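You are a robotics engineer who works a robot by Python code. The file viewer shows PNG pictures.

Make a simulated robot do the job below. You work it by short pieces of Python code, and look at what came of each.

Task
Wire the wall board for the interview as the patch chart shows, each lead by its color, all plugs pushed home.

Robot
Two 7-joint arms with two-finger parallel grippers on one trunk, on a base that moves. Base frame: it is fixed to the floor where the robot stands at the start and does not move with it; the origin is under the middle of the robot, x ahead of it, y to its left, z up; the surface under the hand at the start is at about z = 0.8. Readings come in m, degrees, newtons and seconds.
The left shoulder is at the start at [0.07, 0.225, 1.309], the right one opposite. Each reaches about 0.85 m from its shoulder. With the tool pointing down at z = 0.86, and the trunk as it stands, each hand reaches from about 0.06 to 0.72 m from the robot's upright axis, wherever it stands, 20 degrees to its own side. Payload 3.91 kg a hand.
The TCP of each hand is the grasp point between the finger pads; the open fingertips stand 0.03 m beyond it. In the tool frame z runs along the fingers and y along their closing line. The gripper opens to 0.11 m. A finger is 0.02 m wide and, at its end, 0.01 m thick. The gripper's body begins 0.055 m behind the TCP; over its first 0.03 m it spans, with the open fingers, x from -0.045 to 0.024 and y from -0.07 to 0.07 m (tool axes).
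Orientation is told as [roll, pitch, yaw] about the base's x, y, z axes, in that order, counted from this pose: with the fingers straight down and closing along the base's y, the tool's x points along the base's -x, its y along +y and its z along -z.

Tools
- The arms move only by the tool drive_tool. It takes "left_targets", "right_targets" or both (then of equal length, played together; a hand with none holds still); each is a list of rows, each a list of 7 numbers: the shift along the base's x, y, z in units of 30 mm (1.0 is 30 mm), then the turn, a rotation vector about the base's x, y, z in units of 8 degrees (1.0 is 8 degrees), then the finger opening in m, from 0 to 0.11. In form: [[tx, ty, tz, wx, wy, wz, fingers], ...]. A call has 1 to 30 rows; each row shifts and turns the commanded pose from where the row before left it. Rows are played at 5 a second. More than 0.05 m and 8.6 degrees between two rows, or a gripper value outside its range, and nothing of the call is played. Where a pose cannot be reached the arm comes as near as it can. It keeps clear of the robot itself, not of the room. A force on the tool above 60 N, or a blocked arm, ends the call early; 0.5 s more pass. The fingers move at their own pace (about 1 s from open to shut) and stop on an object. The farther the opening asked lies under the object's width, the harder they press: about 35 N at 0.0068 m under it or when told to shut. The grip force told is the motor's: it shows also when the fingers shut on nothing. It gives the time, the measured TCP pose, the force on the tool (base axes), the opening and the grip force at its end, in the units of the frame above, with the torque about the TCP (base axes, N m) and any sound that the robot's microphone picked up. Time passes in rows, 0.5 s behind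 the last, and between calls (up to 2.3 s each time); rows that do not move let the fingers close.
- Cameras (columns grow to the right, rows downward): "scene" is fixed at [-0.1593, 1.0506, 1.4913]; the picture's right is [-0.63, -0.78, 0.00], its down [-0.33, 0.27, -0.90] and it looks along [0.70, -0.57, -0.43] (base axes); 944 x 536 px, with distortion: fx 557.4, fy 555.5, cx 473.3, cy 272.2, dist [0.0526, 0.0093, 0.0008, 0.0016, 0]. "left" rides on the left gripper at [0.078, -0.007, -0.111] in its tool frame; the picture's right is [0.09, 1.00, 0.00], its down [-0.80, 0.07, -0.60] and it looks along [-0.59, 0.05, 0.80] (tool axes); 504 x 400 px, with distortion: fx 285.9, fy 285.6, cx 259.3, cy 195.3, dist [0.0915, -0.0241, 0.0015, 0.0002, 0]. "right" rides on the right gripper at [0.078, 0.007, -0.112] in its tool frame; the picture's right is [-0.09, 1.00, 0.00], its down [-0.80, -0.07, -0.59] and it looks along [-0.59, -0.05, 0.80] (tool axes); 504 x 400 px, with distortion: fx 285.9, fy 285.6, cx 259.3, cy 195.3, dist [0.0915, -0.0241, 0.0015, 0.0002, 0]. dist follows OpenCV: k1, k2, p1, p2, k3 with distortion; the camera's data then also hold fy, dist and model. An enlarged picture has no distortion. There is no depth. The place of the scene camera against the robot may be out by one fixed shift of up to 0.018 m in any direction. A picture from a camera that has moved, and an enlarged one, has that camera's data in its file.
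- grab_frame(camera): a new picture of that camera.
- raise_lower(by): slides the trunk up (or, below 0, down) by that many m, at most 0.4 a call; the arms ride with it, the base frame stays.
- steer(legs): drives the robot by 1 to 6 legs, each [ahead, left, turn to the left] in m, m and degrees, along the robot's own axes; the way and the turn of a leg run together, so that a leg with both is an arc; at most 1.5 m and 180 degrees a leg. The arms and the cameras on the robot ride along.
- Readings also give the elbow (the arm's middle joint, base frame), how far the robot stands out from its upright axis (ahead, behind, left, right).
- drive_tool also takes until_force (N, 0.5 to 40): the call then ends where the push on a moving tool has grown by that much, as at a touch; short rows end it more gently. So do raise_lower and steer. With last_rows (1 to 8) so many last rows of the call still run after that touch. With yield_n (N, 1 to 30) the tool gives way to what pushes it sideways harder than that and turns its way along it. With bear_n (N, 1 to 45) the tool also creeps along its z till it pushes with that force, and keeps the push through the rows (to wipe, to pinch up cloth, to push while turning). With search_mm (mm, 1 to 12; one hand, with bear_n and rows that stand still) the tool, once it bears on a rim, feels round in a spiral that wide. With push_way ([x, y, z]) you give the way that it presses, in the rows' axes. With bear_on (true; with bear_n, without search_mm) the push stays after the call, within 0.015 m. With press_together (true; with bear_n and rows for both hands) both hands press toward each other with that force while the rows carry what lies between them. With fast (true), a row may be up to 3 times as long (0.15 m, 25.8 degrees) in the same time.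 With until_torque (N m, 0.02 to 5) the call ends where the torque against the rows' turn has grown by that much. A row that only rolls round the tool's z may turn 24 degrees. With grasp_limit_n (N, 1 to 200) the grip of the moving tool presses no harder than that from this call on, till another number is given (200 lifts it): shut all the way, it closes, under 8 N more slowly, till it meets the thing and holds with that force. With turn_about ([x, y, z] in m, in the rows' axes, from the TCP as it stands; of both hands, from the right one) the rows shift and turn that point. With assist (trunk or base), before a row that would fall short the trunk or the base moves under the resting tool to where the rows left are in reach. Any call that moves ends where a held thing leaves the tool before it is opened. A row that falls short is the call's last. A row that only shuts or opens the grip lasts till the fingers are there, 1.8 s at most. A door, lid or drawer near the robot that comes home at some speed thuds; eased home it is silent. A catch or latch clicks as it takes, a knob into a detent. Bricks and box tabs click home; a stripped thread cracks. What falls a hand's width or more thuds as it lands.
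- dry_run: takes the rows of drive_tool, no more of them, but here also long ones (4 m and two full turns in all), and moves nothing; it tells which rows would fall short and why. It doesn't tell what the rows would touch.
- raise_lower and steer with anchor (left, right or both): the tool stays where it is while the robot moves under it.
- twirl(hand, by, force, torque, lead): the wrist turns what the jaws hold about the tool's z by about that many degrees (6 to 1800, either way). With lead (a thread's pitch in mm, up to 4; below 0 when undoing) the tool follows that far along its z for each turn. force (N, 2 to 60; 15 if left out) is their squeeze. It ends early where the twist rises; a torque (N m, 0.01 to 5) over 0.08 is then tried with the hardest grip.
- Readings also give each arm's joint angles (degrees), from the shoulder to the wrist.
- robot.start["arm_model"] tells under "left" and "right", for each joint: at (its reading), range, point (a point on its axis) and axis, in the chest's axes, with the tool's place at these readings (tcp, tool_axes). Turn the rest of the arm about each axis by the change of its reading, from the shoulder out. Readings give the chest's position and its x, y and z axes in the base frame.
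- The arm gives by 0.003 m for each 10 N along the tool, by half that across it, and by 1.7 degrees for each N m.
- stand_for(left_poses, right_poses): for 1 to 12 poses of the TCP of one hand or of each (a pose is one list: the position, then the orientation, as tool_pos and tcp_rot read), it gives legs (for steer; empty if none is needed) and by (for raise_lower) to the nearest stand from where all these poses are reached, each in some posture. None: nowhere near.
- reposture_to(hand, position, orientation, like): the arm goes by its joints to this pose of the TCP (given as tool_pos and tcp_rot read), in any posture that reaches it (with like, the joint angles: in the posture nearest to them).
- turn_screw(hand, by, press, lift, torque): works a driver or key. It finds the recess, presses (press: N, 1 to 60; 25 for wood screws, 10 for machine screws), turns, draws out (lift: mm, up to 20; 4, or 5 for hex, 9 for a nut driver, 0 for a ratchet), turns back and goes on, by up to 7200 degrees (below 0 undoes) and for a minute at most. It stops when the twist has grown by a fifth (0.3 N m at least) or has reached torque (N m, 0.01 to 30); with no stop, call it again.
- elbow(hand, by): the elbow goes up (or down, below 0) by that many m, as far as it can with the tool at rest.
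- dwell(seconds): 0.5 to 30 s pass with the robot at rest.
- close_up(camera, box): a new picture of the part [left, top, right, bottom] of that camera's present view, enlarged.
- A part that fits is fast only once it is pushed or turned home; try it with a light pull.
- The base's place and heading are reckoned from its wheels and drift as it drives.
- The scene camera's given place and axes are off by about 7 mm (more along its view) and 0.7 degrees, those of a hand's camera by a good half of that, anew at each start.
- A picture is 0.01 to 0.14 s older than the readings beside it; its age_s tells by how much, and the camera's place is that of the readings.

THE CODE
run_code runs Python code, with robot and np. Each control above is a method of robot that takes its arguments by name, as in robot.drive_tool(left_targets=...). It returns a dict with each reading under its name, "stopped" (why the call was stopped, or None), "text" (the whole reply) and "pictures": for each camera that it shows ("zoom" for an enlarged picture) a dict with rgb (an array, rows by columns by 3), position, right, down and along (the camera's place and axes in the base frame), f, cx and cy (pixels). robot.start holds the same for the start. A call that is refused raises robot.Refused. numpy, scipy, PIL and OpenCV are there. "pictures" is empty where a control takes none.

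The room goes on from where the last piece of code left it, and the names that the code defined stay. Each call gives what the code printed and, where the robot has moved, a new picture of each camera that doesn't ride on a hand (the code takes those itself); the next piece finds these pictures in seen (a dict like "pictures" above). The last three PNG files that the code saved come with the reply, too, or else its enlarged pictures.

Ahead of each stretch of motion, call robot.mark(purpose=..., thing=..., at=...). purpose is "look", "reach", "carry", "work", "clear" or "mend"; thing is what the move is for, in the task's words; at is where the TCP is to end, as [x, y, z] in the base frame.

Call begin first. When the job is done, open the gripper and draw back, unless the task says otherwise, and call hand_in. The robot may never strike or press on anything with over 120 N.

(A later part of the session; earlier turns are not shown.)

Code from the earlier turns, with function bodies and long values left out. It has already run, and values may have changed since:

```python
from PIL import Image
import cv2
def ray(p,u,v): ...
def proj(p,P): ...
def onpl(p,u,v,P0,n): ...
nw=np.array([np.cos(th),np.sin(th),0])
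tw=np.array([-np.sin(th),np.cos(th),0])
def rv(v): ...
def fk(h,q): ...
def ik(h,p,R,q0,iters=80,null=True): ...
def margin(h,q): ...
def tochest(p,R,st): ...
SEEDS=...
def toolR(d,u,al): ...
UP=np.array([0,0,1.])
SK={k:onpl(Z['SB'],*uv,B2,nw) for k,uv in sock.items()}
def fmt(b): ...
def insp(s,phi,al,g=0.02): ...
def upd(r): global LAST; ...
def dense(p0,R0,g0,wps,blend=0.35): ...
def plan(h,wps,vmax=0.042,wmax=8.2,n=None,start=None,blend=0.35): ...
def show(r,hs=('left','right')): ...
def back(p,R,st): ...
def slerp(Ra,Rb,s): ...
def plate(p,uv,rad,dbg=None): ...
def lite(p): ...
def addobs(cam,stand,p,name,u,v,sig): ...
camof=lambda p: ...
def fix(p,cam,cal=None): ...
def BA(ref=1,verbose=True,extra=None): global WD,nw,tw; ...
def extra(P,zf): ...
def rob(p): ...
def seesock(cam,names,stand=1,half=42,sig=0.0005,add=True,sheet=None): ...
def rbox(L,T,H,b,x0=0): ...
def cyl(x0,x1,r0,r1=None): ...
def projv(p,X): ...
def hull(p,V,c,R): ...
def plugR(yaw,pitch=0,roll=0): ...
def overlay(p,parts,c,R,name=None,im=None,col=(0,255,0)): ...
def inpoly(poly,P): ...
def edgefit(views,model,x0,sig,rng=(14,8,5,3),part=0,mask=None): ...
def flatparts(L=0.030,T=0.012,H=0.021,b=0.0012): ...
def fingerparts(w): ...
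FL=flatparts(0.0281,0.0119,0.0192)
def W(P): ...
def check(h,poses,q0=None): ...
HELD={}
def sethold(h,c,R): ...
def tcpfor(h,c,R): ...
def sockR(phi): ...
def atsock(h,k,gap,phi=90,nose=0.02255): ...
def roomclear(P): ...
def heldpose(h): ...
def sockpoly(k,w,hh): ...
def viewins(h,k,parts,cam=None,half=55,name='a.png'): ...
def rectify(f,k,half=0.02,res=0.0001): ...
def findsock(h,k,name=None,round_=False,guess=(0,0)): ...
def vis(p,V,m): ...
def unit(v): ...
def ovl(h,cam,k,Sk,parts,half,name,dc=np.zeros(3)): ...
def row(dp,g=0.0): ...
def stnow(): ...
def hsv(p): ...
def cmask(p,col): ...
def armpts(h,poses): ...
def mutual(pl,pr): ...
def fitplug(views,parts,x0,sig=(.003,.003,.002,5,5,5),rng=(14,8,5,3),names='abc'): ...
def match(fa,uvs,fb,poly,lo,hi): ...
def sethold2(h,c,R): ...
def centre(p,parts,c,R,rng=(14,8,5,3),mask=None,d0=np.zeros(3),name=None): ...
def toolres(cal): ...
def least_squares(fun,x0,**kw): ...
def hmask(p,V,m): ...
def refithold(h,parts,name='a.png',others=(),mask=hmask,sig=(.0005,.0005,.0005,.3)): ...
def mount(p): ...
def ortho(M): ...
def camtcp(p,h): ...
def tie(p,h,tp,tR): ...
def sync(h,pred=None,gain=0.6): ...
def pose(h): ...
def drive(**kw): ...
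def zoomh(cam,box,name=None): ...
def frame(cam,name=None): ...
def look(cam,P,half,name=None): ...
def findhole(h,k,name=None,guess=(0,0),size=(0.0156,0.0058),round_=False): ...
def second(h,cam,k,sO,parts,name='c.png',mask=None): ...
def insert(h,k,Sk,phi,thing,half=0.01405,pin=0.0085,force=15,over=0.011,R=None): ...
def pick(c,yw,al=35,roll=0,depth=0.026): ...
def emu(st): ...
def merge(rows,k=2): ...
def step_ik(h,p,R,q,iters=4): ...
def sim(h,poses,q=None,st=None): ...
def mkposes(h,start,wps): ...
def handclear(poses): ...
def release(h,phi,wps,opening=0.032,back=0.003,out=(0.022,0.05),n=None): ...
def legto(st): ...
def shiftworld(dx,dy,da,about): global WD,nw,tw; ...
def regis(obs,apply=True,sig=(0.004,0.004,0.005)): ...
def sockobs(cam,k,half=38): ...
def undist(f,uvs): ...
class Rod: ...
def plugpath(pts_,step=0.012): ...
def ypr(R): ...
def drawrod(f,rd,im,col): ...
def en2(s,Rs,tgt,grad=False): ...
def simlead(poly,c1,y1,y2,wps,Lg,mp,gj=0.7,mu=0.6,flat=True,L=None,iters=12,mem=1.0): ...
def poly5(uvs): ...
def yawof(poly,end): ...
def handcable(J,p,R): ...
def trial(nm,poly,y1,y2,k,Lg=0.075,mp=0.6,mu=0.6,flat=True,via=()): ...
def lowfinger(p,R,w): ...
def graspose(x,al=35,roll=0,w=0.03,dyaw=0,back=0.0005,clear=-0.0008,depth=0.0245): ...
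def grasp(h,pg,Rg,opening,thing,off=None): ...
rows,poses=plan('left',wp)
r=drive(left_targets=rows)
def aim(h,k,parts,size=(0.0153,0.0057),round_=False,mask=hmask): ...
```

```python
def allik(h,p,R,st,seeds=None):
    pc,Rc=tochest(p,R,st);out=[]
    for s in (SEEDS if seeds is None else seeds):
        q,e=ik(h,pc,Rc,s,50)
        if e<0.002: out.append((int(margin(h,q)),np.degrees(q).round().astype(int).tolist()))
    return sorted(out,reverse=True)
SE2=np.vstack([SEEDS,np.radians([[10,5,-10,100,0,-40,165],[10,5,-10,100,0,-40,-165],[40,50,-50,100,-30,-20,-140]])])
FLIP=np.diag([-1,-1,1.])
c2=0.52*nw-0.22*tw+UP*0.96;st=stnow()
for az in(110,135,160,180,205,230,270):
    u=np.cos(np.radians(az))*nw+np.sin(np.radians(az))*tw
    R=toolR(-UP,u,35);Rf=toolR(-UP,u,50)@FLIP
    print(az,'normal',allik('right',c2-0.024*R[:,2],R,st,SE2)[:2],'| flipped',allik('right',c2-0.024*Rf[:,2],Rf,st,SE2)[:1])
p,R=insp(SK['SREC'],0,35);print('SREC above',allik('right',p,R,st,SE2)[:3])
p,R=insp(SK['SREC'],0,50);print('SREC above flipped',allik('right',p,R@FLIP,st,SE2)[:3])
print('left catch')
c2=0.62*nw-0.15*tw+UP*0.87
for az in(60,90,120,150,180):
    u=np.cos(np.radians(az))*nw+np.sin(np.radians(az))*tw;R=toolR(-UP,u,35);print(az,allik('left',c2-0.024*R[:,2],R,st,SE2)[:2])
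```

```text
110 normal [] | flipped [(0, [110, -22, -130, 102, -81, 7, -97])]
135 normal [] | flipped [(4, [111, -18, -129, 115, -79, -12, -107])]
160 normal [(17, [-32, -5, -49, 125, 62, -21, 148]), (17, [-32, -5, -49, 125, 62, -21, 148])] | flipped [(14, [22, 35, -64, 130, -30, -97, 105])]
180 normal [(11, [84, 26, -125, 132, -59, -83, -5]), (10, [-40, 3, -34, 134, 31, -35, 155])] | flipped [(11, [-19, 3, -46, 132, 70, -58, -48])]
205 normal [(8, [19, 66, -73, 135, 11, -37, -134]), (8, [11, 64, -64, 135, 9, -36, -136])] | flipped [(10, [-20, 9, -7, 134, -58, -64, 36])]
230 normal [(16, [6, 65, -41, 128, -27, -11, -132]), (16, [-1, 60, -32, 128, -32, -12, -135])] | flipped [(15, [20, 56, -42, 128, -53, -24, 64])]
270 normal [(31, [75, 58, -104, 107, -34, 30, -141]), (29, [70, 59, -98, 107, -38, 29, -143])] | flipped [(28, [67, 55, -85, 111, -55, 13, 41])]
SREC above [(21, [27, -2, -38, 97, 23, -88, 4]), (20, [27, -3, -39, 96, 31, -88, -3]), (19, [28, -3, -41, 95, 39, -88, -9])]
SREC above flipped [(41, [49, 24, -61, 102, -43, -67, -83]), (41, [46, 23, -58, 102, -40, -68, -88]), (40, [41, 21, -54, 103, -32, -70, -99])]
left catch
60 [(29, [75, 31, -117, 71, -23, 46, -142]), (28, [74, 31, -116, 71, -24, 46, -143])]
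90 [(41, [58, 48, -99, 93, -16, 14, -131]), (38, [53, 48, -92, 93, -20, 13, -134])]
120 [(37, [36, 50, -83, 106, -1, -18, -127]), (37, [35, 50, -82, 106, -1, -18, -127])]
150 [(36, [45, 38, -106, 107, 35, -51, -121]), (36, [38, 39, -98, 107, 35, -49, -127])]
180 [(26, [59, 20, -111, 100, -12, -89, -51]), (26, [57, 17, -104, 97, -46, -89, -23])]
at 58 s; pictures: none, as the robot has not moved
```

```python
def WP(n,t,z): return nw*n+tw*t+UP*z
pm,Rm=tcpfor('left',WP(0.675,-0.205,1.10),sockR(90));pt,Rt=tcpfor('left',WP(0.67,-0.18,1.25),sockR(90))
rows,poses=plan('left',[(pm,Rm,0),(pt,Rt,0)],vmax=0.02);check('left',poses);t=robot.dry_run(left_targets=rows)['text'];print(len(rows),t)
if t.startswith('every'):
    robot.mark(purpose='mend',thing='draw the gray lead out from under the orange lead',at=[float(a) for a in pt])
    r=drive(left_targets=rows);show(r,('left',))
    frame('right','a.png');zoomh('scene',[520,170,700,340],'b.png')
```

```text
clear {} q end [ 13.  23. -12. 130. -38. -26. 139.]
14 every row is in reach
stopped: None t 61.4
left [0.6715, -0.0526, 1.251] [-90.0, 0.0, 42.7] F [0.4, -0.1, 0.1] M [0.0, 0.02, -0.01] w 0.0106 35.1 q [13.6, 22.5, -12.2, 131.0, -37.8, -27.1, 139.1] el [0.3362, 0.2748, 1.0396]
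  >> left joints allow a turn about the tool's z of: [330.0, -40.0]
at 62 s; pictures: scene, a.png, b.png
```

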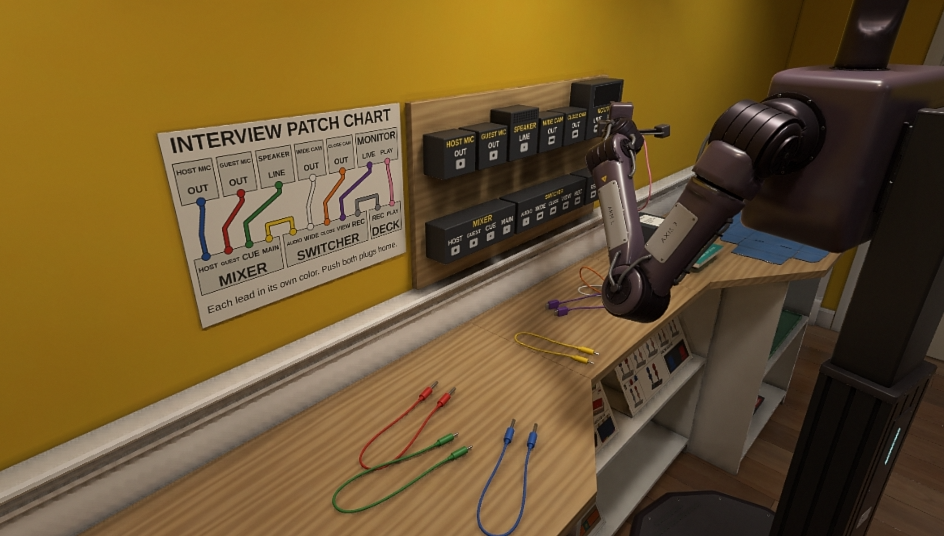

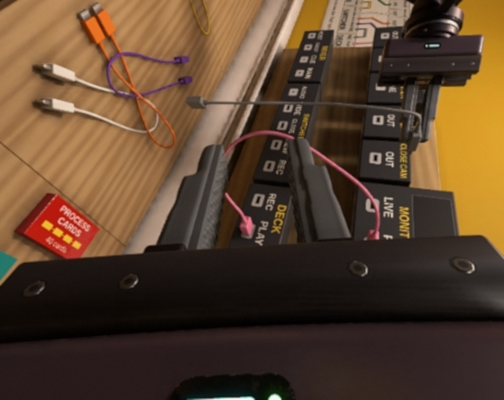

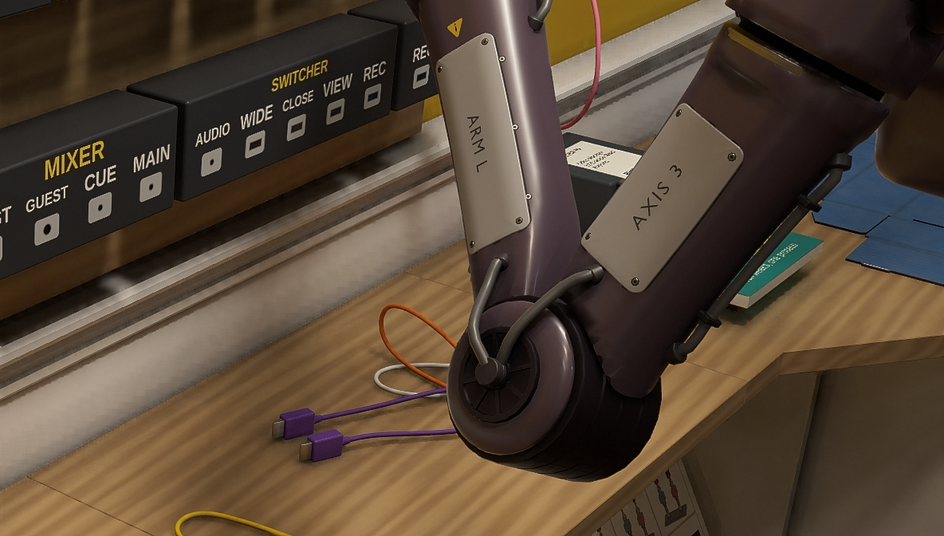

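```python
zr=zoomh('right',[155,70,239,136],'a.png');zoomh('right',[60,0,230,160],'b.png');z3=zoomh('right',[340,70,460,165],'c.png')
f=fix(zr,'right');o,d=ray(f,245,195);c1,_=heldpose('left');print(W(onpl(f,245,195,c1,tw)),W(c1))
```

```text
[ 0.6224 -0.1811  0.9293] [ 0.6708 -0.1811  1.2504]
at 62 s; pictures: a.png, b.png, c.png
```

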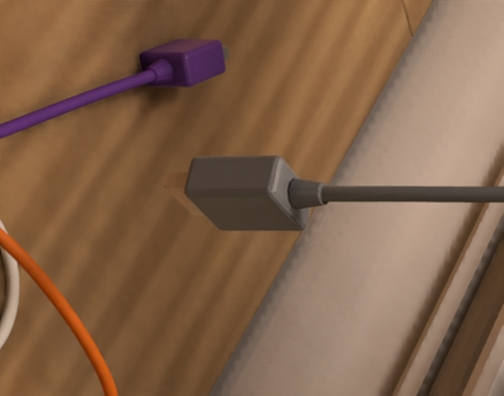

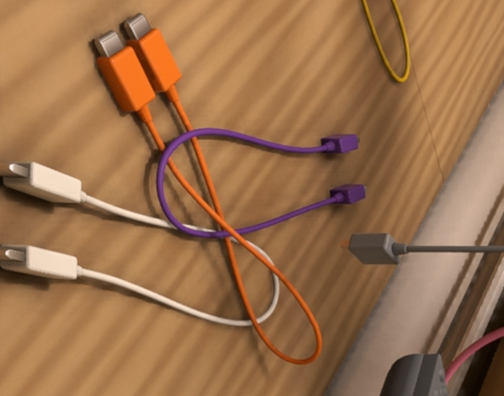

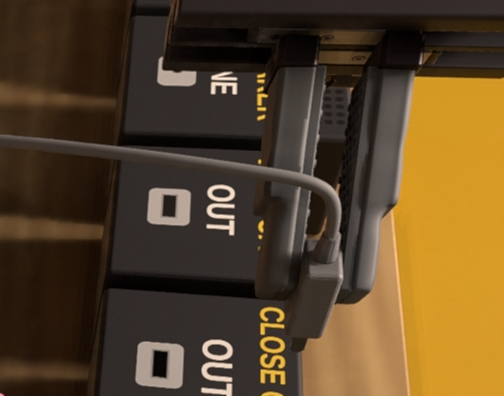

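```python
def hangR(az,tx=0,ty=0):
    u=np.cos(np.radians(az))*nw+np.sin(np.radians(az))*tw;return rv(np.radians(tx)*nw+np.radians(ty)*tw)@np.c_[-UP,np.cross(u,-UP),u]
c0=onpl(f,245,195,c1,tw);out=[]
for az in range(0,180,20):
    x,e,n=edgefit([f],lambda x:(FL,c0+x[:3],hangR(*x[3:])),np.array([0,0,0,az,0,0.]),np.array([.002,.002,.002,20,1.5,1.5]),rng=(14,8,5,3));out.append((e,x));print(az,x,round(e,2),n)
ims=[]
for e,x in sorted(out,key=lambda a:a[0])[:4]:
    im=np.ascontiguousarray(f['rgb']).copy();R=hangR(*x[3:]);V=np.array([[a*.014,b*.006,c*.0096] for a in(-1,1) for b in(-1,1) for c in(-1,1)]);uv=projv(f,V@R.T+c0+x[:3])
    for i in range(8):
        for j in range(i):
            if bin(i^j).count('1')==1:cv2.line(im,tuple(np.round(uv[i]).astype(int)),tuple(np.round(uv[j]).astype(int)),(0,255,0))
    ims.append(cv2.resize(im[120:270,140:360],None,fx=2,fy=2));print(x[3])
Image.fromarray(np.vstack([np.hstack(ims[:2]),np.hstack(ims[2:])])).save('a.png')
```

```text
0 [ 0.001   0.0027 -0.0002 24.7921  3.5694 -5.2085] 0.11 37
20 [ 0.0011  0.0029 -0.0004 24.7918  3.687  -5.0252] 0.28 36
40 [ 0.0009  0.0025 -0.0001 25.0436  3.5391 -5.0852] 0.22 37
60 [-0.0004  0.0007  0.0021 81.8158 -0.9713 -1.55  ] 0.25 26
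80 [-0.0004  0.0007  0.002  81.9798 -0.8806 -1.7928] 0.32 26
100 [ -0.0005   0.0002  -0.0001  81.4041 -19.7634  12.0547] 0.35 27
120 [  0.0064   0.0126  -0.0084 142.543   -3.2608  -0.7287] 0.23 32
140 [ -0.0004   0.0003  -0.0008 142.0794  -0.5251  -2.4777] 0.07 29
160 [ -0.0002   0.0004  -0.0008 145.4402  -0.1643  -2.2871] 0.13 30
142.07939208299376
24.792078731356067
145.44022810778853
25.043639613398035
at 62 s; pictures: a.png
```

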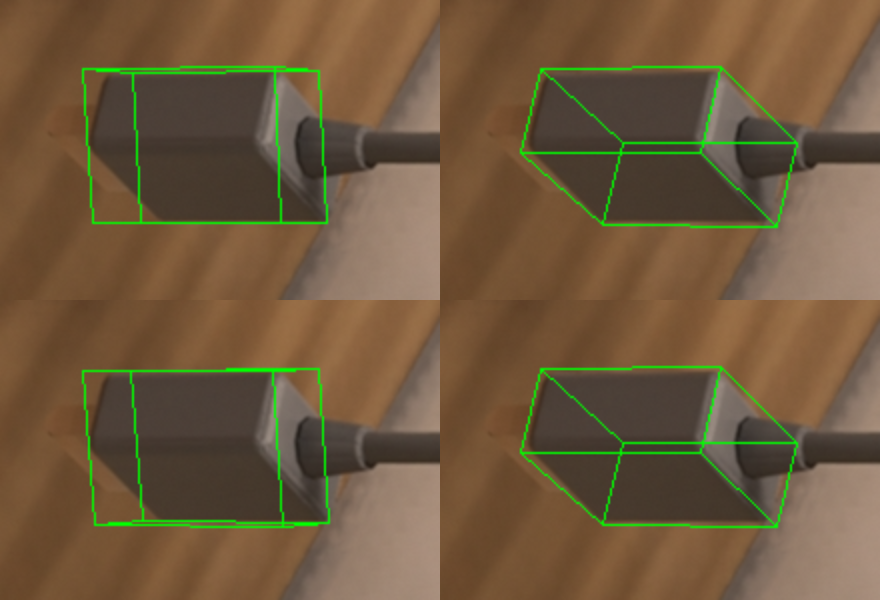

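```python
zr2=zoomh('right',[155,70,239,136]);print('moved?',np.abs(zr2['rgb'].astype(int)-zr['rgb'].astype(int)).mean())
f=fix(zr2,'right');xh,e,n=edgefit([f],lambda x:(FL,c0+x[:3],hangR(*x[3:])),np.array([0,0,0,25,0,0.]),np.array([.002,.002,.002,20,1.5,1.5]),rng=(14,8,5,3));print(xh)
def azu(az): return np.cos(np.radians(az))*nw+np.sin(np.radians(az))*tw
c2=WP(0.565,-0.12,0.93);Ry=rv([0,0,np.radians(-30)])@sockR(90);c1t=c2+Ry[:,0]*0.048;c1t[2]=1.25
pt,Rt=tcpfor('left',c1t,Ry)
Rc=toolR(-UP,azu(263),50)@FLIP;pc=c2+UP*0.002-0.023*Rc[:,2];prc=pc+azu(263)*0.065
rowsR,posR=plan('right',[(prc,Rc,0.05)]);rowsL,posL=plan('left',[(pt,Rt,0)],n=len(rowsR))
ex,pe=plan('right',[(pc,Rc,0.05)],start=(prc,Rc))
check('left',posL);check('right',posR+pe);mutual(posL,posR);print(len(rowsR),robot.dry_run(left_targets=rowsL+[row([0,0,0])]*len(ex),right_targets=rowsR+ex)['text'])
PINK=np.array([WP(*a) for a in[(0.712,-0.312,1.215),(0.654,-0.30,1.2),(0.62,-0.285,1.13),(0.60,-0.272,1.05),(0.615,-0.28,1.005),(0.672,-0.315,1.018),(0.712,-0.322,1.035)]])
print(np.array([handcable(PINK,p,R) for p,R in posR+pe]).T)
```

```text
moved? 4.481219269413714
[ 0.001   0.0026 -0.0002 24.7621  3.3449 -4.8734]
clear {} q end [ 17.  34.  -1. 124. -59.  14. 149.]
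clear {} q end [ 55.  36. -75. 101. -56.  -3.  47.]
between arms [0.31 0.3  0.3  0.29 0.28 0.27 0.25 0.24 0.24 0.23 0.22 0.21 0.21 0.2 ]
14 every row is in reach
[[ 0.247  0.225  0.203  0.182  0.16   0.137  0.113  0.087  0.06   0.032  0.003 -0.004 -0.005 -0.006  0.003  0.02   0.042  0.05 ]
 [ 0.318  0.298  0.277  0.256  0.235  0.212  0.187  0.163  0.138  0.114  0.089  0.065  0.052  0.046  0.042  0.034  0.029  0.03 ]
 [ 0.289  0.263  0.238  0.213  0.188  0.163  0.138  0.111  0.084  0.055  0.028  0.013  0.011  0.011  0.011  0.011  0.011  0.011]]
at 62 s; pictures: scene, 299_zoom.png
```

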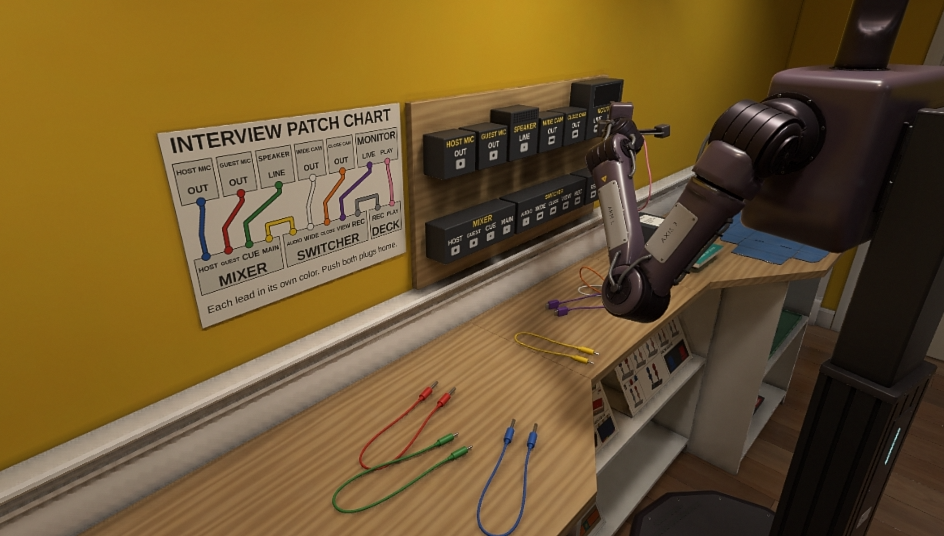

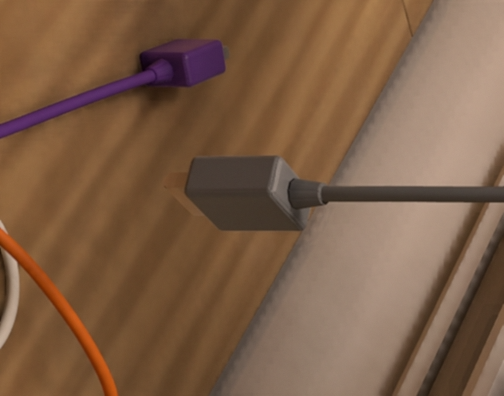

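```python
c2=WP(0.545,-0.115,0.93);c1t=c2+Ry[:,0]*0.048;c1t[2]=1.25
pt,Rt=tcpfor('left',c1t,Ry)
Rc=toolR(-UP,azu(260),50)@FLIP;pc=c2+UP*0.002-0.023*Rc[:,2];prc=pc+azu(260)*0.06
rowsR,posR=plan('right',[(prc,Rc,0.05)]);rowsL,posL=plan('left',[(pt,Rt,0)],n=len(rowsR))
ex,pe=plan('right',[(pc,Rc,0.05)],start=(prc,Rc));print(np.array([handcable(PINK,p,R) for p,R in posR+pe]).min(0))
t=robot.dry_run(left_targets=rowsL+[row([0,0,0])]*len(ex),right_targets=rowsR+ex)['text'];print(t)
if t.startswith('every'):
    robot.mark(purpose='reach',thing='gray lead, hanging second plug',at=[float(a) for a in pc])
    r=drive(left_targets=rowsL,right_targets=rowsR);show(r)
    frame('right','a.png');zh=look('right',c2,60,'b.png');zs=look('scene',c2,70,'c.png')
```

```text
[0.01  0.056 0.036]
every row is in reach
stopped: None t 66.1
left [0.5948, -0.018, 1.2524] [-90.3, 0.3, 12.2] F [0.1, 0.6, -0.7] M [0.01, 0.01, -0.02] w 0.0106 34.6 q [13.1, 34.5, 1.6, 129.7, -58.9, 13.6, 151.7] el [0.327, 0.3391, 1.0692]
right [0.5564, -0.1018, 0.9502] [0.0, -40.1, 89.0] F [-1.0, 0.1, 0.1] M [0.01, -0.02, -0.01] w 0.0499 0.2 q [52.1, 49.0, -74.1, 111.3, -53.4, -1.7, 47.1] el [0.3769, -0.5023, 1.1817]
  >> left joints allow a turn about the tool's z of: [330.0, -20.0] | right joints allow a turn about the tool's z of: [130.0, -230.0]
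at 68 s; pictures: scene, a.png, b.png, c.png
```

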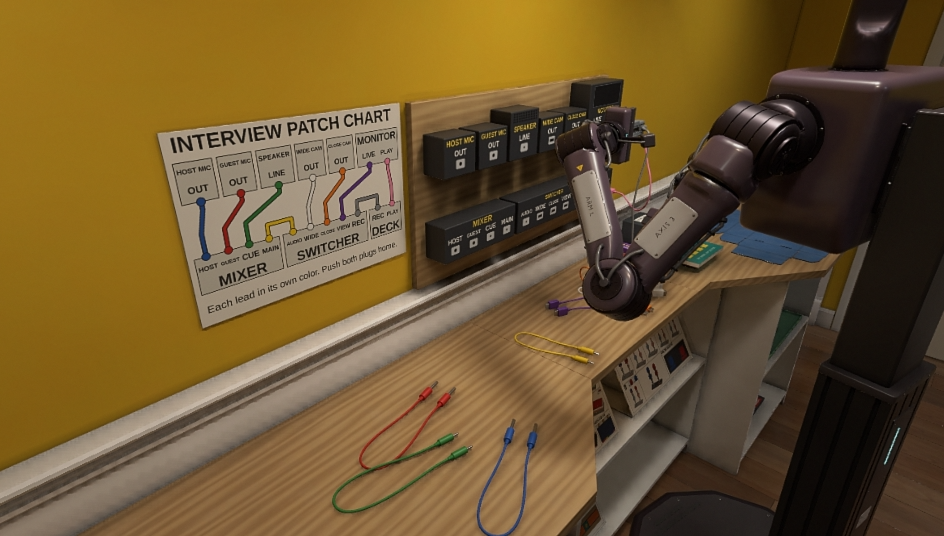

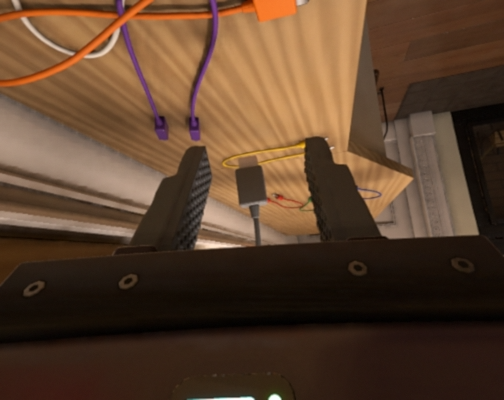

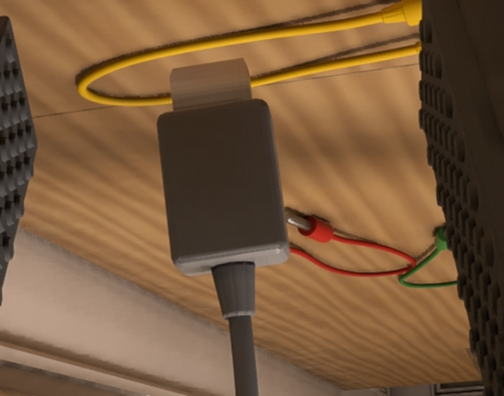

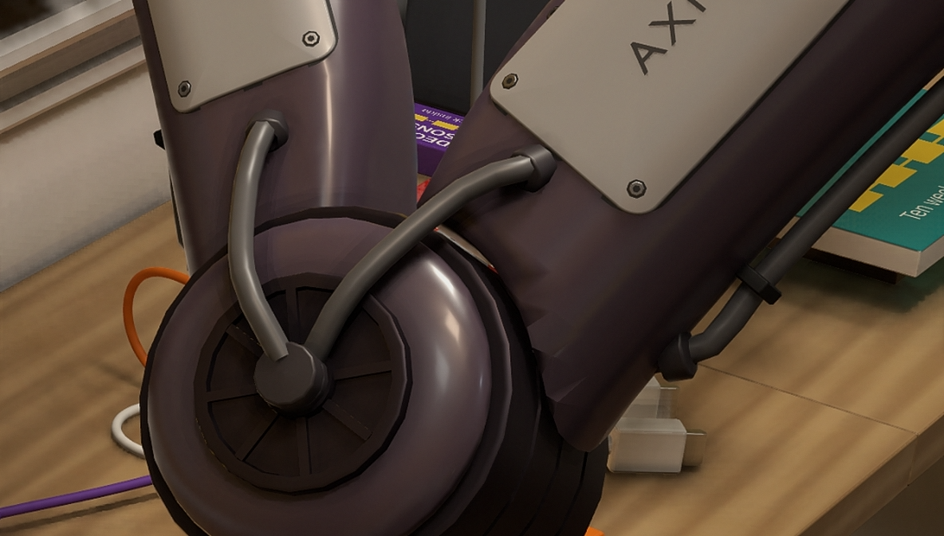

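```python
def fithang(p,c0,az0,name):
    f=fix(p,'right');x,e,n=edgefit([f],lambda x:(FL,c0+x[:3],hangR(*x[3:])),np.array([0,0,0,az0,0,0.]),np.array([.004,.004,.003,8,1,1]),rng=(25,14,8,5,3));overlay(f,FL,c0+x[:3],hangR(*x[3:]),name);print(W(c0+x[:3]),x[3:],e,n);return c0+x[:3],x[3:]
fh=fix(zh,'right');c0=onpl(fh,222,185,c2,azu(260))
ca,aa=fithang(zh,c0,-8,'a.png')
zh2=look('right',c2,60);cb,ab=fithang(zh2,c0,-8,'b.png')
zs2=look('scene',c2,70,'c.png')
for p,cc in((zs,ca),(zs2,cb)):print(proj(fix(p,'scene'),cc+UP*0.06),proj(fix(p,'scene'),cc+UP*0.06+tw*0.005))
```

```text
[ 0.5507 -0.1128  0.9267] [-2.1003 -0.125  -3.3045] 0.40334509189005946 41
[ 0.5501 -0.1155  0.9272] [-4.4364 -0.1623 -3.4753] 0.13561843691682113 42
[475.5762 119.4092] [468.7748 123.3342]
[481.038  116.5302] [474.2566 120.4444]
at 68 s; pictures: a.png, b.png, c.png
```

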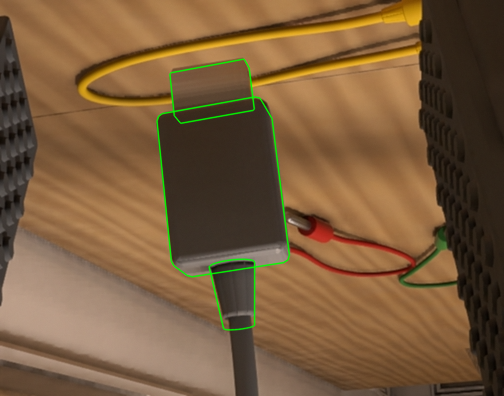

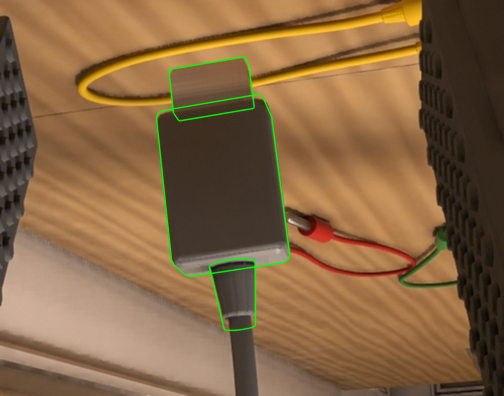

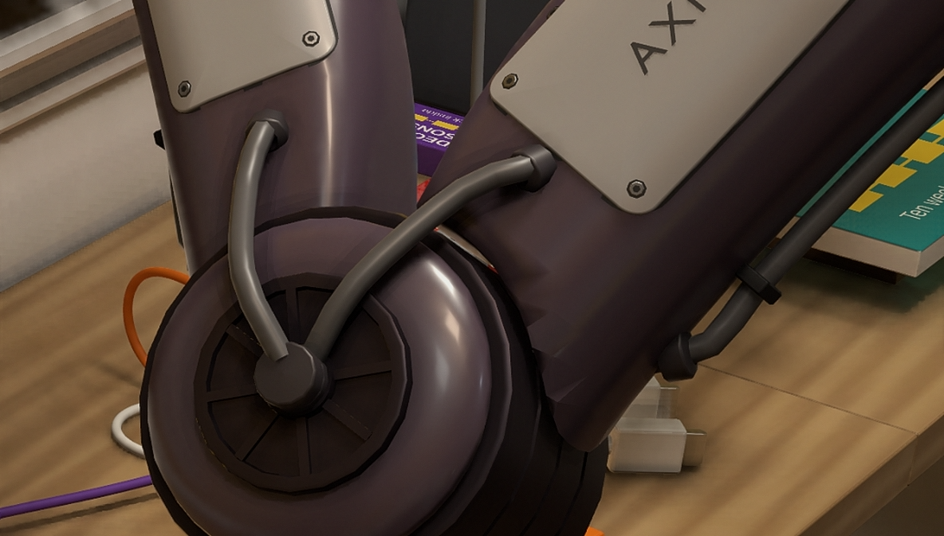

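```python
cH=(ca+cb)/2;RH=hangR(-4,0,-3.4);d=RH[:,0];u=RH[:,1]*np.sign(RH[:,1]@azu(266))
Rc=toolR(d,u,50)@FLIP;pc=cH-d*0.0025-0.023*Rc[:,2]
robot.mark(purpose='reach',thing='gray lead, hanging second plug',at=[float(a) for a in pc])
rows,_=plan('right',[(pc+u*0.03,Rc,0.046),(pc,Rc,0.042)],vmax=0.016,wmax=4);rows+=[row([0,0,0],0.0)]
r=drive(right_targets=rows);show(r,('right',))
tp,tR=pose('right');sg=np.sign(RH[:,1]@u)
HELD['right']=(Rc.T@(cH-pc),Rc.T@np.c_[d,u,np.cross(d,u)]);print(HELD['right'])
c,R=heldpose('right');p=look('right',c,60);overlay(fix(p,'right'),FL,c,R,'a.png');p=look('scene',c,70);overlay(fix(p,'scene'),FL,c,R,'b.png');
```

```text
stopped: None t 70.4
right [0.5632, -0.04, 0.9471] [-4.2, -39.9, 98.0] F [-0.3, 0.3, -0.6] M [0.01, 0.03, -0.06] w 0.019 35.2 q [54.9, 37.6, -77.3, 105.6, -53.7, -5.1, 44.3] el [0.4232, -0.4563, 1.1652]
  >> right joints allow a turn about the tool's z of: [140.0, -250.0]
(array([0.0016, 0.    , 0.0249]), array([[ 0.6428,  0.766 ,  0.    ],
       [ 0.    ,  0.    ,  1.    ],
       [ 0.766 , -0.6428,  0.    ]]))
at 70 s; pictures: scene, a.png, b.png
```

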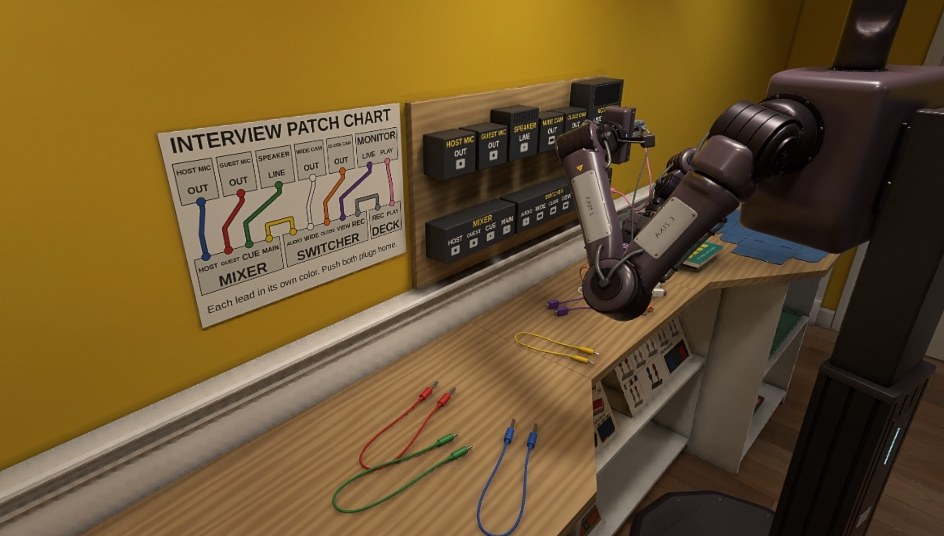

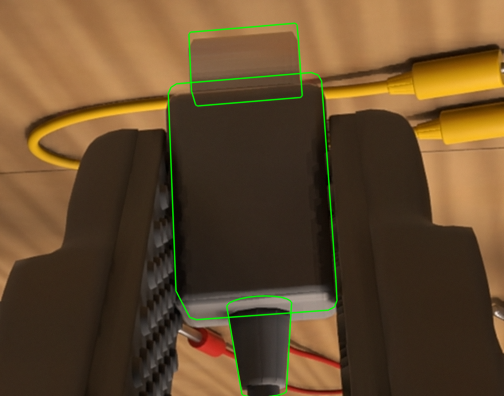

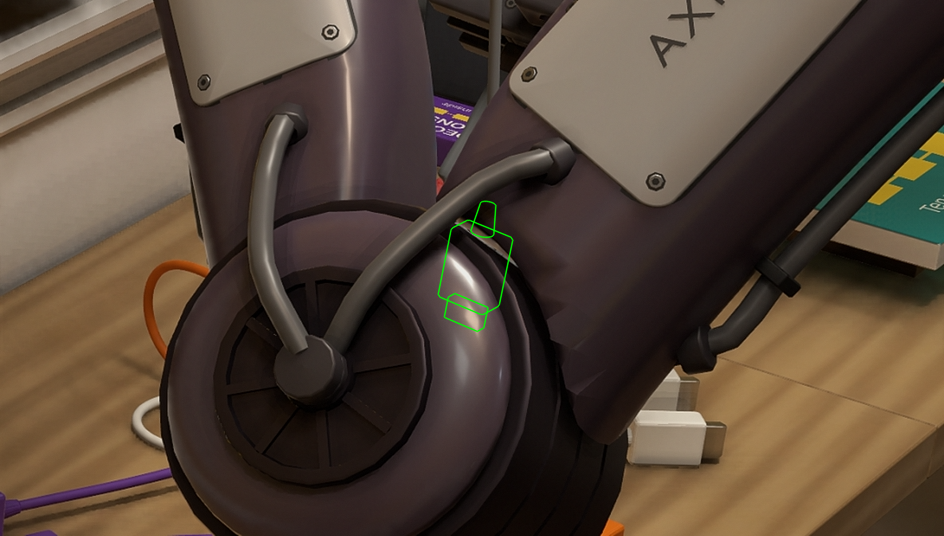

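```python
ct,Rt_=HELD['left'];HELD['left']=(ct,toolR(np.array([1.,0,0]),UP,34.8).T)
p2,R2_=atsock('left','DREC',0.042);pm,Rm=tcpfor('left',WP(0.665,-0.20,1.07),sockR(90))
rowsL,posL=plan('left',[(pm,Rm,0),(p2+tw*0.015-nw*0.008,R2_,0),(p2,R2_,0)],vmax=0.032)
tp,tR=pose('right');c,_=heldpose('right');pw=tp+WP(0.49,-0.245,0.905)-c
rowsR,posR=plan('right',[(tp+WP(-0.04,-0.04,0.008),tR,0),(pw,tR,0)],n=len(rowsL))
def reliefend(h,p,R): ct,Rt=HELD[h];return p+R@(ct-Rt[:,0]*0.025)
print('span',np.round([np.linalg.norm(reliefend('left',*a)-reliefend('right',*b)) for a,b in zip([pose('left')]+posL,[pose('right')]+posR)],3))
check('left',posL);mutual(posL,posR);print(np.array([handcable(PINK,p,R) for p,R in posL]).min(0))
t=robot.dry_run(left_targets=rowsL,right_targets=rowsR)['text'];print(len(rowsL),t)
```

```text
span [0.3   0.286 0.261 0.239 0.222 0.209 0.199 0.193 0.191 0.192 0.198 0.204]
clear {} q end [ -0.   6. -24. 101. -19.  -6.  98.]
between arms [0.15 0.13 0.12 0.1  0.1  0.1  0.09 0.07 0.06 0.05 0.05]
[0.067 0.084 0.097]
11 every row is in reach
at 70 s; pictures: scene
```

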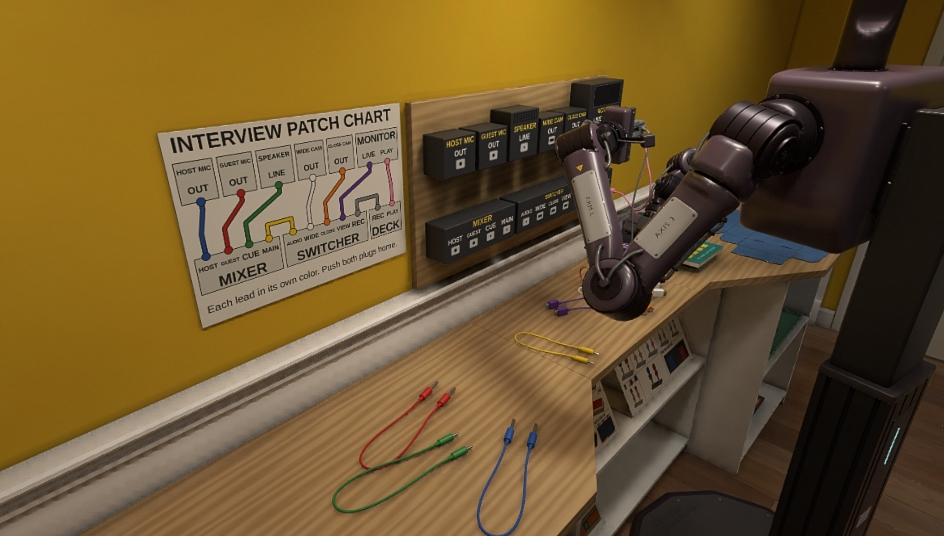

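```python
pw=tp+WP(0.49,-0.26,0.895)-c
rowsR,posR=plan('right',[(tp+WP(-0.04,-0.05,0.005),tR,0),(pw,tR,0)],n=len(rowsL));mutual(posL,posR)
robot.mark(purpose='carry',thing='gray lead to DECK REC',at=[float(a) for a in atsock('left','DREC',-0.0085)[0]])
r=drive(left_targets=rowsL,right_targets=rowsR);show(r)
def aim(h,k,parts,size=(0.0153,0.0057),round_=False,mask=hmask,sig=(.0005,.0005,.0005,.1)):
    refithold(h,parts,mask=mask,sig=sig);s=findhole(h,k,'b.png',size=size,round_=round_);c,R=heldpose(h);print('rel own',W(c-s['mid']),'axis',W(R[:,0]),W(R[:,2]));return s
sO=aim('left','DREC',FL);frame('right','c.png');
```

```text
between arms [0.15 0.14 0.12 0.11 0.11 0.11 0.1  0.09 0.08 0.07 0.07]
stopped: None t 73.8
left [0.7007, -0.1282, 1.0355] [-89.7, -0.2, 43.6] F [0.1, 0.0, -0.1] M [0.0, 0.02, -0.02] w 0.0106 34.5 q [-0.4, 6.8, -23.9, 101.6, -19.2, -6.2, 98.2] el [0.2628, 0.1944, 1.0086]
right [0.5248, -0.194, 0.9143] [-4.4, -40.0, 98.0] F [0.1, -0.2, -0.6] M [-0.02, -0.01, 0.0] w 0.019 34.9 q [46.8, 63.3, -75.6, 112.2, -49.1, 6.7, 28.7] el [0.3212, -0.5433, 1.2062]
  >> left joints allow a turn about the tool's z of: [340.0, -70.0] | right joints allow a turn about the tool's z of: [150.0, -210.0]
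in hand [ 0.0003 -0.0001 -0.0004 -0.0379] 1.0 27 [-0.0005  0.0004  0.0273]
hole t,z mm -1.0 -0.1 score 0.97
rel own [-0.0644  0.0017  0.0004] axis [ 1.     -0.0025 -0.0006] [0.0025 1.     0.007 ]
at 74 s; pictures: scene, a.png, b.png, c.png
```

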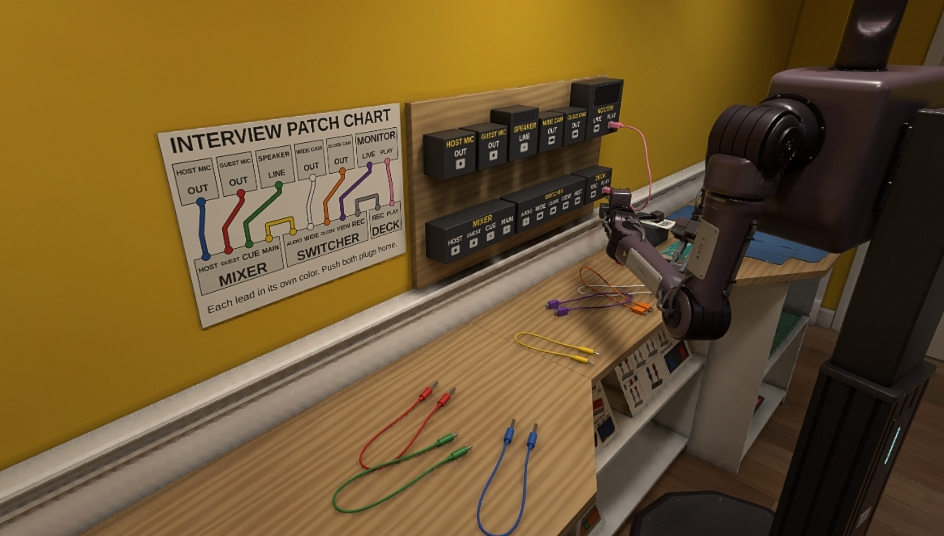

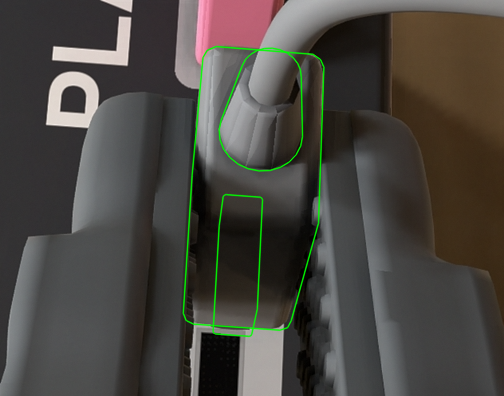

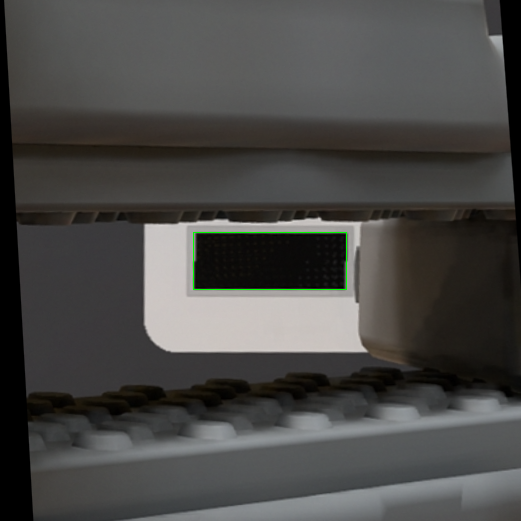

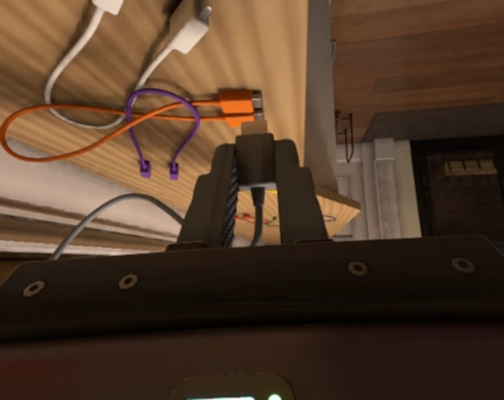

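```python
r=insert('left','DREC',sO['mid']+tw*0.0007,90,'push gray plug home in DECK REC')
look('left',SK['DREC'],55,'a.png');
```

```text
stopped: stopped in row 18 (left hand): the force on the tool changed by as much as was asked; the commanded pose now lies on the row's line, as far along as the tool got t 77.8
left [0.7512, -0.1215, 1.0346] [-90.2, -0.2, 43.3] F [-2.4, -0.7, -0.2] M [-0.01, 0.01, -0.02] w 0.0106 34.5 q [8.3, 6.5, -22.3, 92.1, -21.9, -3.2, 101.0] el [0.3092, 0.1915, 1.0165]
  >> left joints allow a turn about the tool's z of: [350.0, -60.0] | heard: snap | stopped in row 18 (left hand): the force on the tool changed by as much as was asked; the commanded pose now lies on the row's line, as far along as the tool got
rel [-0.0141  0.0005 -0.0003] home at -0.01405 F [-2.4807 -0.3104 -0.2   ]
at 78 s; pictures: scene, a.png
```

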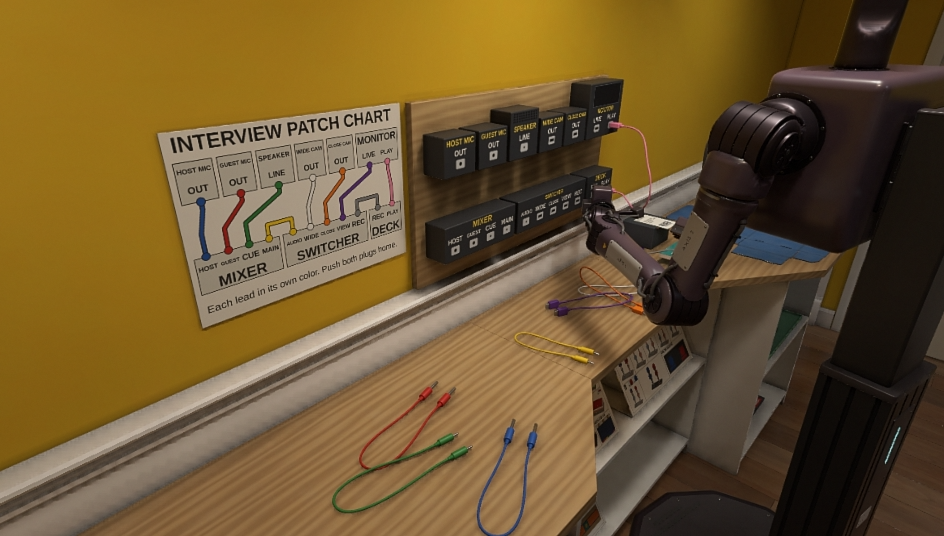

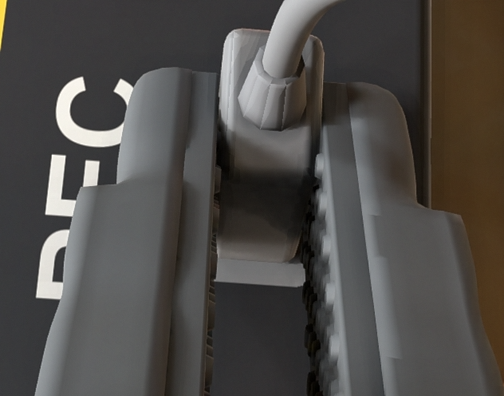

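```python
RA=np.c_[nw,UP,-tw]
def atR(k,gap): return tcpfor('right',SK[k]-nw*(gap+0.02255),RA)
tpl,tRl=pose('left');Rv=rv([0,0,np.radians(-22)])@tRl
rowsL,posL=release('left',90,[(WP(0.655,0.02,1.035),Rv,0.032)],back=0.001)
tp,tR=pose('right');p2,R2_=atR('SREC',0.035)
wp=[(WP(0.52,-0.235,1.0),slerp(tR,R2_,0.6),0),(p2-nw*0.05+tw*0.01,R2_,0),(p2,R2_,0)]
rowsR,posR=plan('right',wp);n=len(rowsR)
rowsR=[row([0,0,0])]*2+rowsR;posR=[(tp,tR)]*2+posR
rowsL+=[row([0,0,0],0.032)]*(len(rowsR)-len(rowsL));posL+=[posL[-1]]*(len(posR)-len(posL))
ex,pe=plan('right',[(*atR('SREC',-0.014),0)],start=(p2,R2_))
c1,R1h=heldpose('left');e1=c1-nw*0.025
print('span',np.round([np.linalg.norm(e1-reliefend('right',*b)) for b in posR],3))
check('left',posL);check('right',posR+pe);mutual(posL,posR);print(np.array([handcable(PINK,p,R@FLIP@FLIP) for p,R in posR+pe]).min(0))
print(len(rowsR),robot.dry_run(left_targets=rowsL+[row([0,0,0],0.032)]*len(ex),right_targets=rowsR+ex)['text'])
```

```text
span [0.252 0.252 0.249 0.244 0.239 0.234 0.23  0.225 0.221 0.215 0.207 0.197 0.186 0.173 0.16  0.147 0.136 0.117 0.097 0.089]
clear {('hand', 'boxes'): (0.029, 1)} q end [ -7.  43.   1.  98. -53.  37. 114.]
clear {('hand', 'boxes'): (0.034, 22)} q end [ 84.  23. -96.  99. -51. -50. -42.]
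between arms [0.09 0.09 0.1  0.11 0.15 0.19 0.2  0.22 0.23 0.23 0.22 0.21 0.2  0.19 0.17 0.16 0.14 0.13 0.12 0.12]
[0.022 0.037 0.051]
20 every row is in reach
at 78 s; pictures: scene
```

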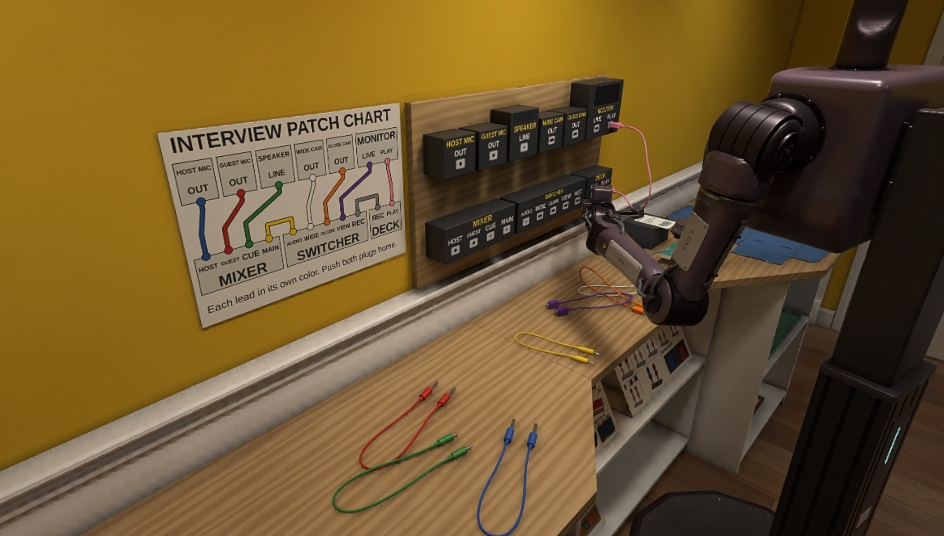

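```python
robot.mark(purpose='carry',thing='gray lead to SWITCHER REC',at=[float(a) for a in atR('SREC',-0.0085)[0]])
r=drive(left_targets=rowsL,right_targets=rowsR);show(r)
viewins('right','SREC',FL,'right',70,'a.png');viewins('right','SREC',FL,'left',50,'b.png');frame('left','c.png');
```

```text
stopped: None t 83.3
left [0.646, 0.1215, 1.0362] [-90.5, -0.1, 21.9] F [-0.7, 0.6, 0.7] M [-0.01, 0.0, 0.0] w 0.0319 0.1 q [-7.8, 42.6, 2.2, 99.8, -51.9, 35.7, 115.0] el [0.2477, 0.3741, 1.0872]
right [0.6936, -0.0746, 1.0483] [0.0, 50.2, -170.7] F [0.0, 0.3, -0.4] M [-0.01, 0.02, 0.03] w 0.0191 34.9 q [92.8, 23.5, -105.7, 110.6, -56.3, -50.2, -25.3] el [0.4994, -0.3972, 1.3171]
  >> left joints allow a turn about the tool's z of: [320.0, -70.0] | right joints allow a turn about the tool's z of: [360.0, -180.0]
at 83 s; pictures: scene, a.png, b.png, c.png
```

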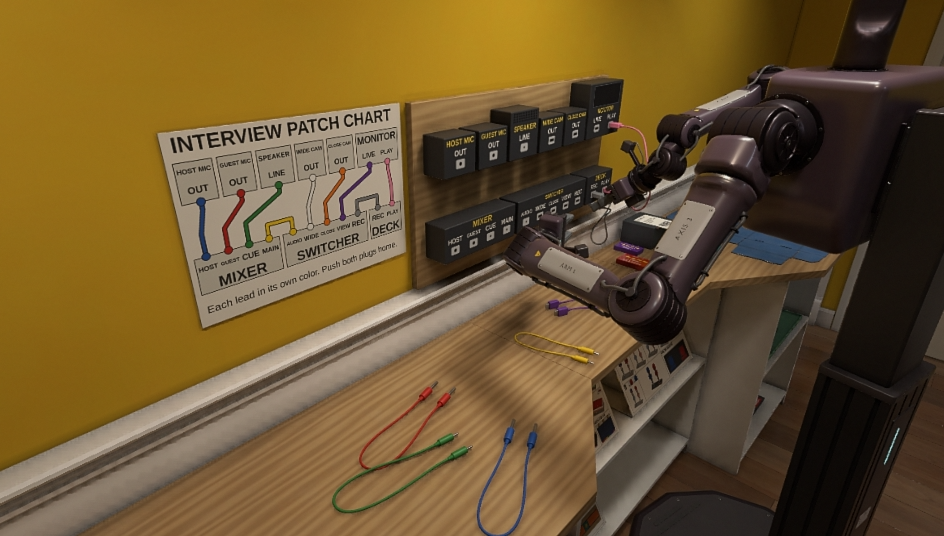

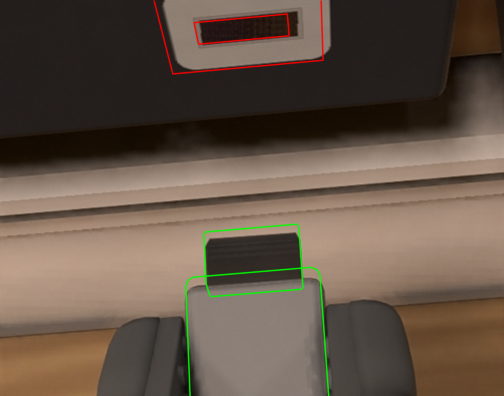

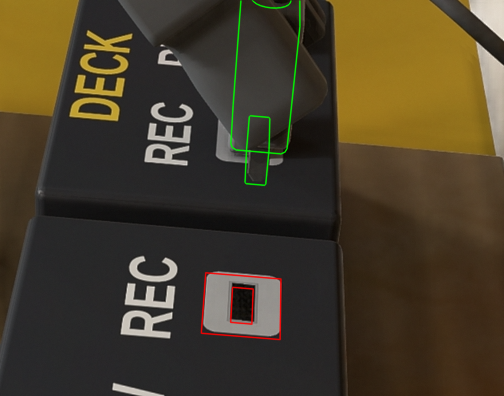

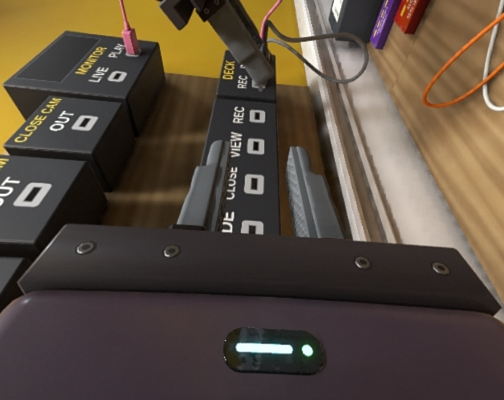

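```python
c,R=heldpose('right')
pa=look('right',c+nw*0.008,42);fa=fix(pa,'right');pb=look('left',c+nw*0.005,42);fb=fix(pb,'left');pc_=look('scene',c,60);fc=fix(pc_,'scene')
xa,e,n=edgefit([fa],lambda x:(FL,c+x,R),np.zeros(3),np.array([.001,.001,.0005]),rng=(14,8,5,3));print(W(xa),e,n);overlay(fa,FL,c+xa,R,'a.png')
im=overlay(fb,FL[1:],c+xa,R);Image.fromarray(np.hstack([im,np.clip(np.asarray(pb['rgb'])*1.8,0,255).astype('uint8')])).save('b.png')
overlay(fc,FL,c+xa,R,'c.png')
sa=findhole('right','SREC');sb=findhole('left','SREC')
```

```text
[-0.0014  0.0002 -0.0003] 0.2538925172910576 34
hole t,z mm -1.1 -0.0 score 0.98
hole t,z mm -1.5 -0.2 score 0.97
at 83 s; pictures: a.png, b.png, c.png
```

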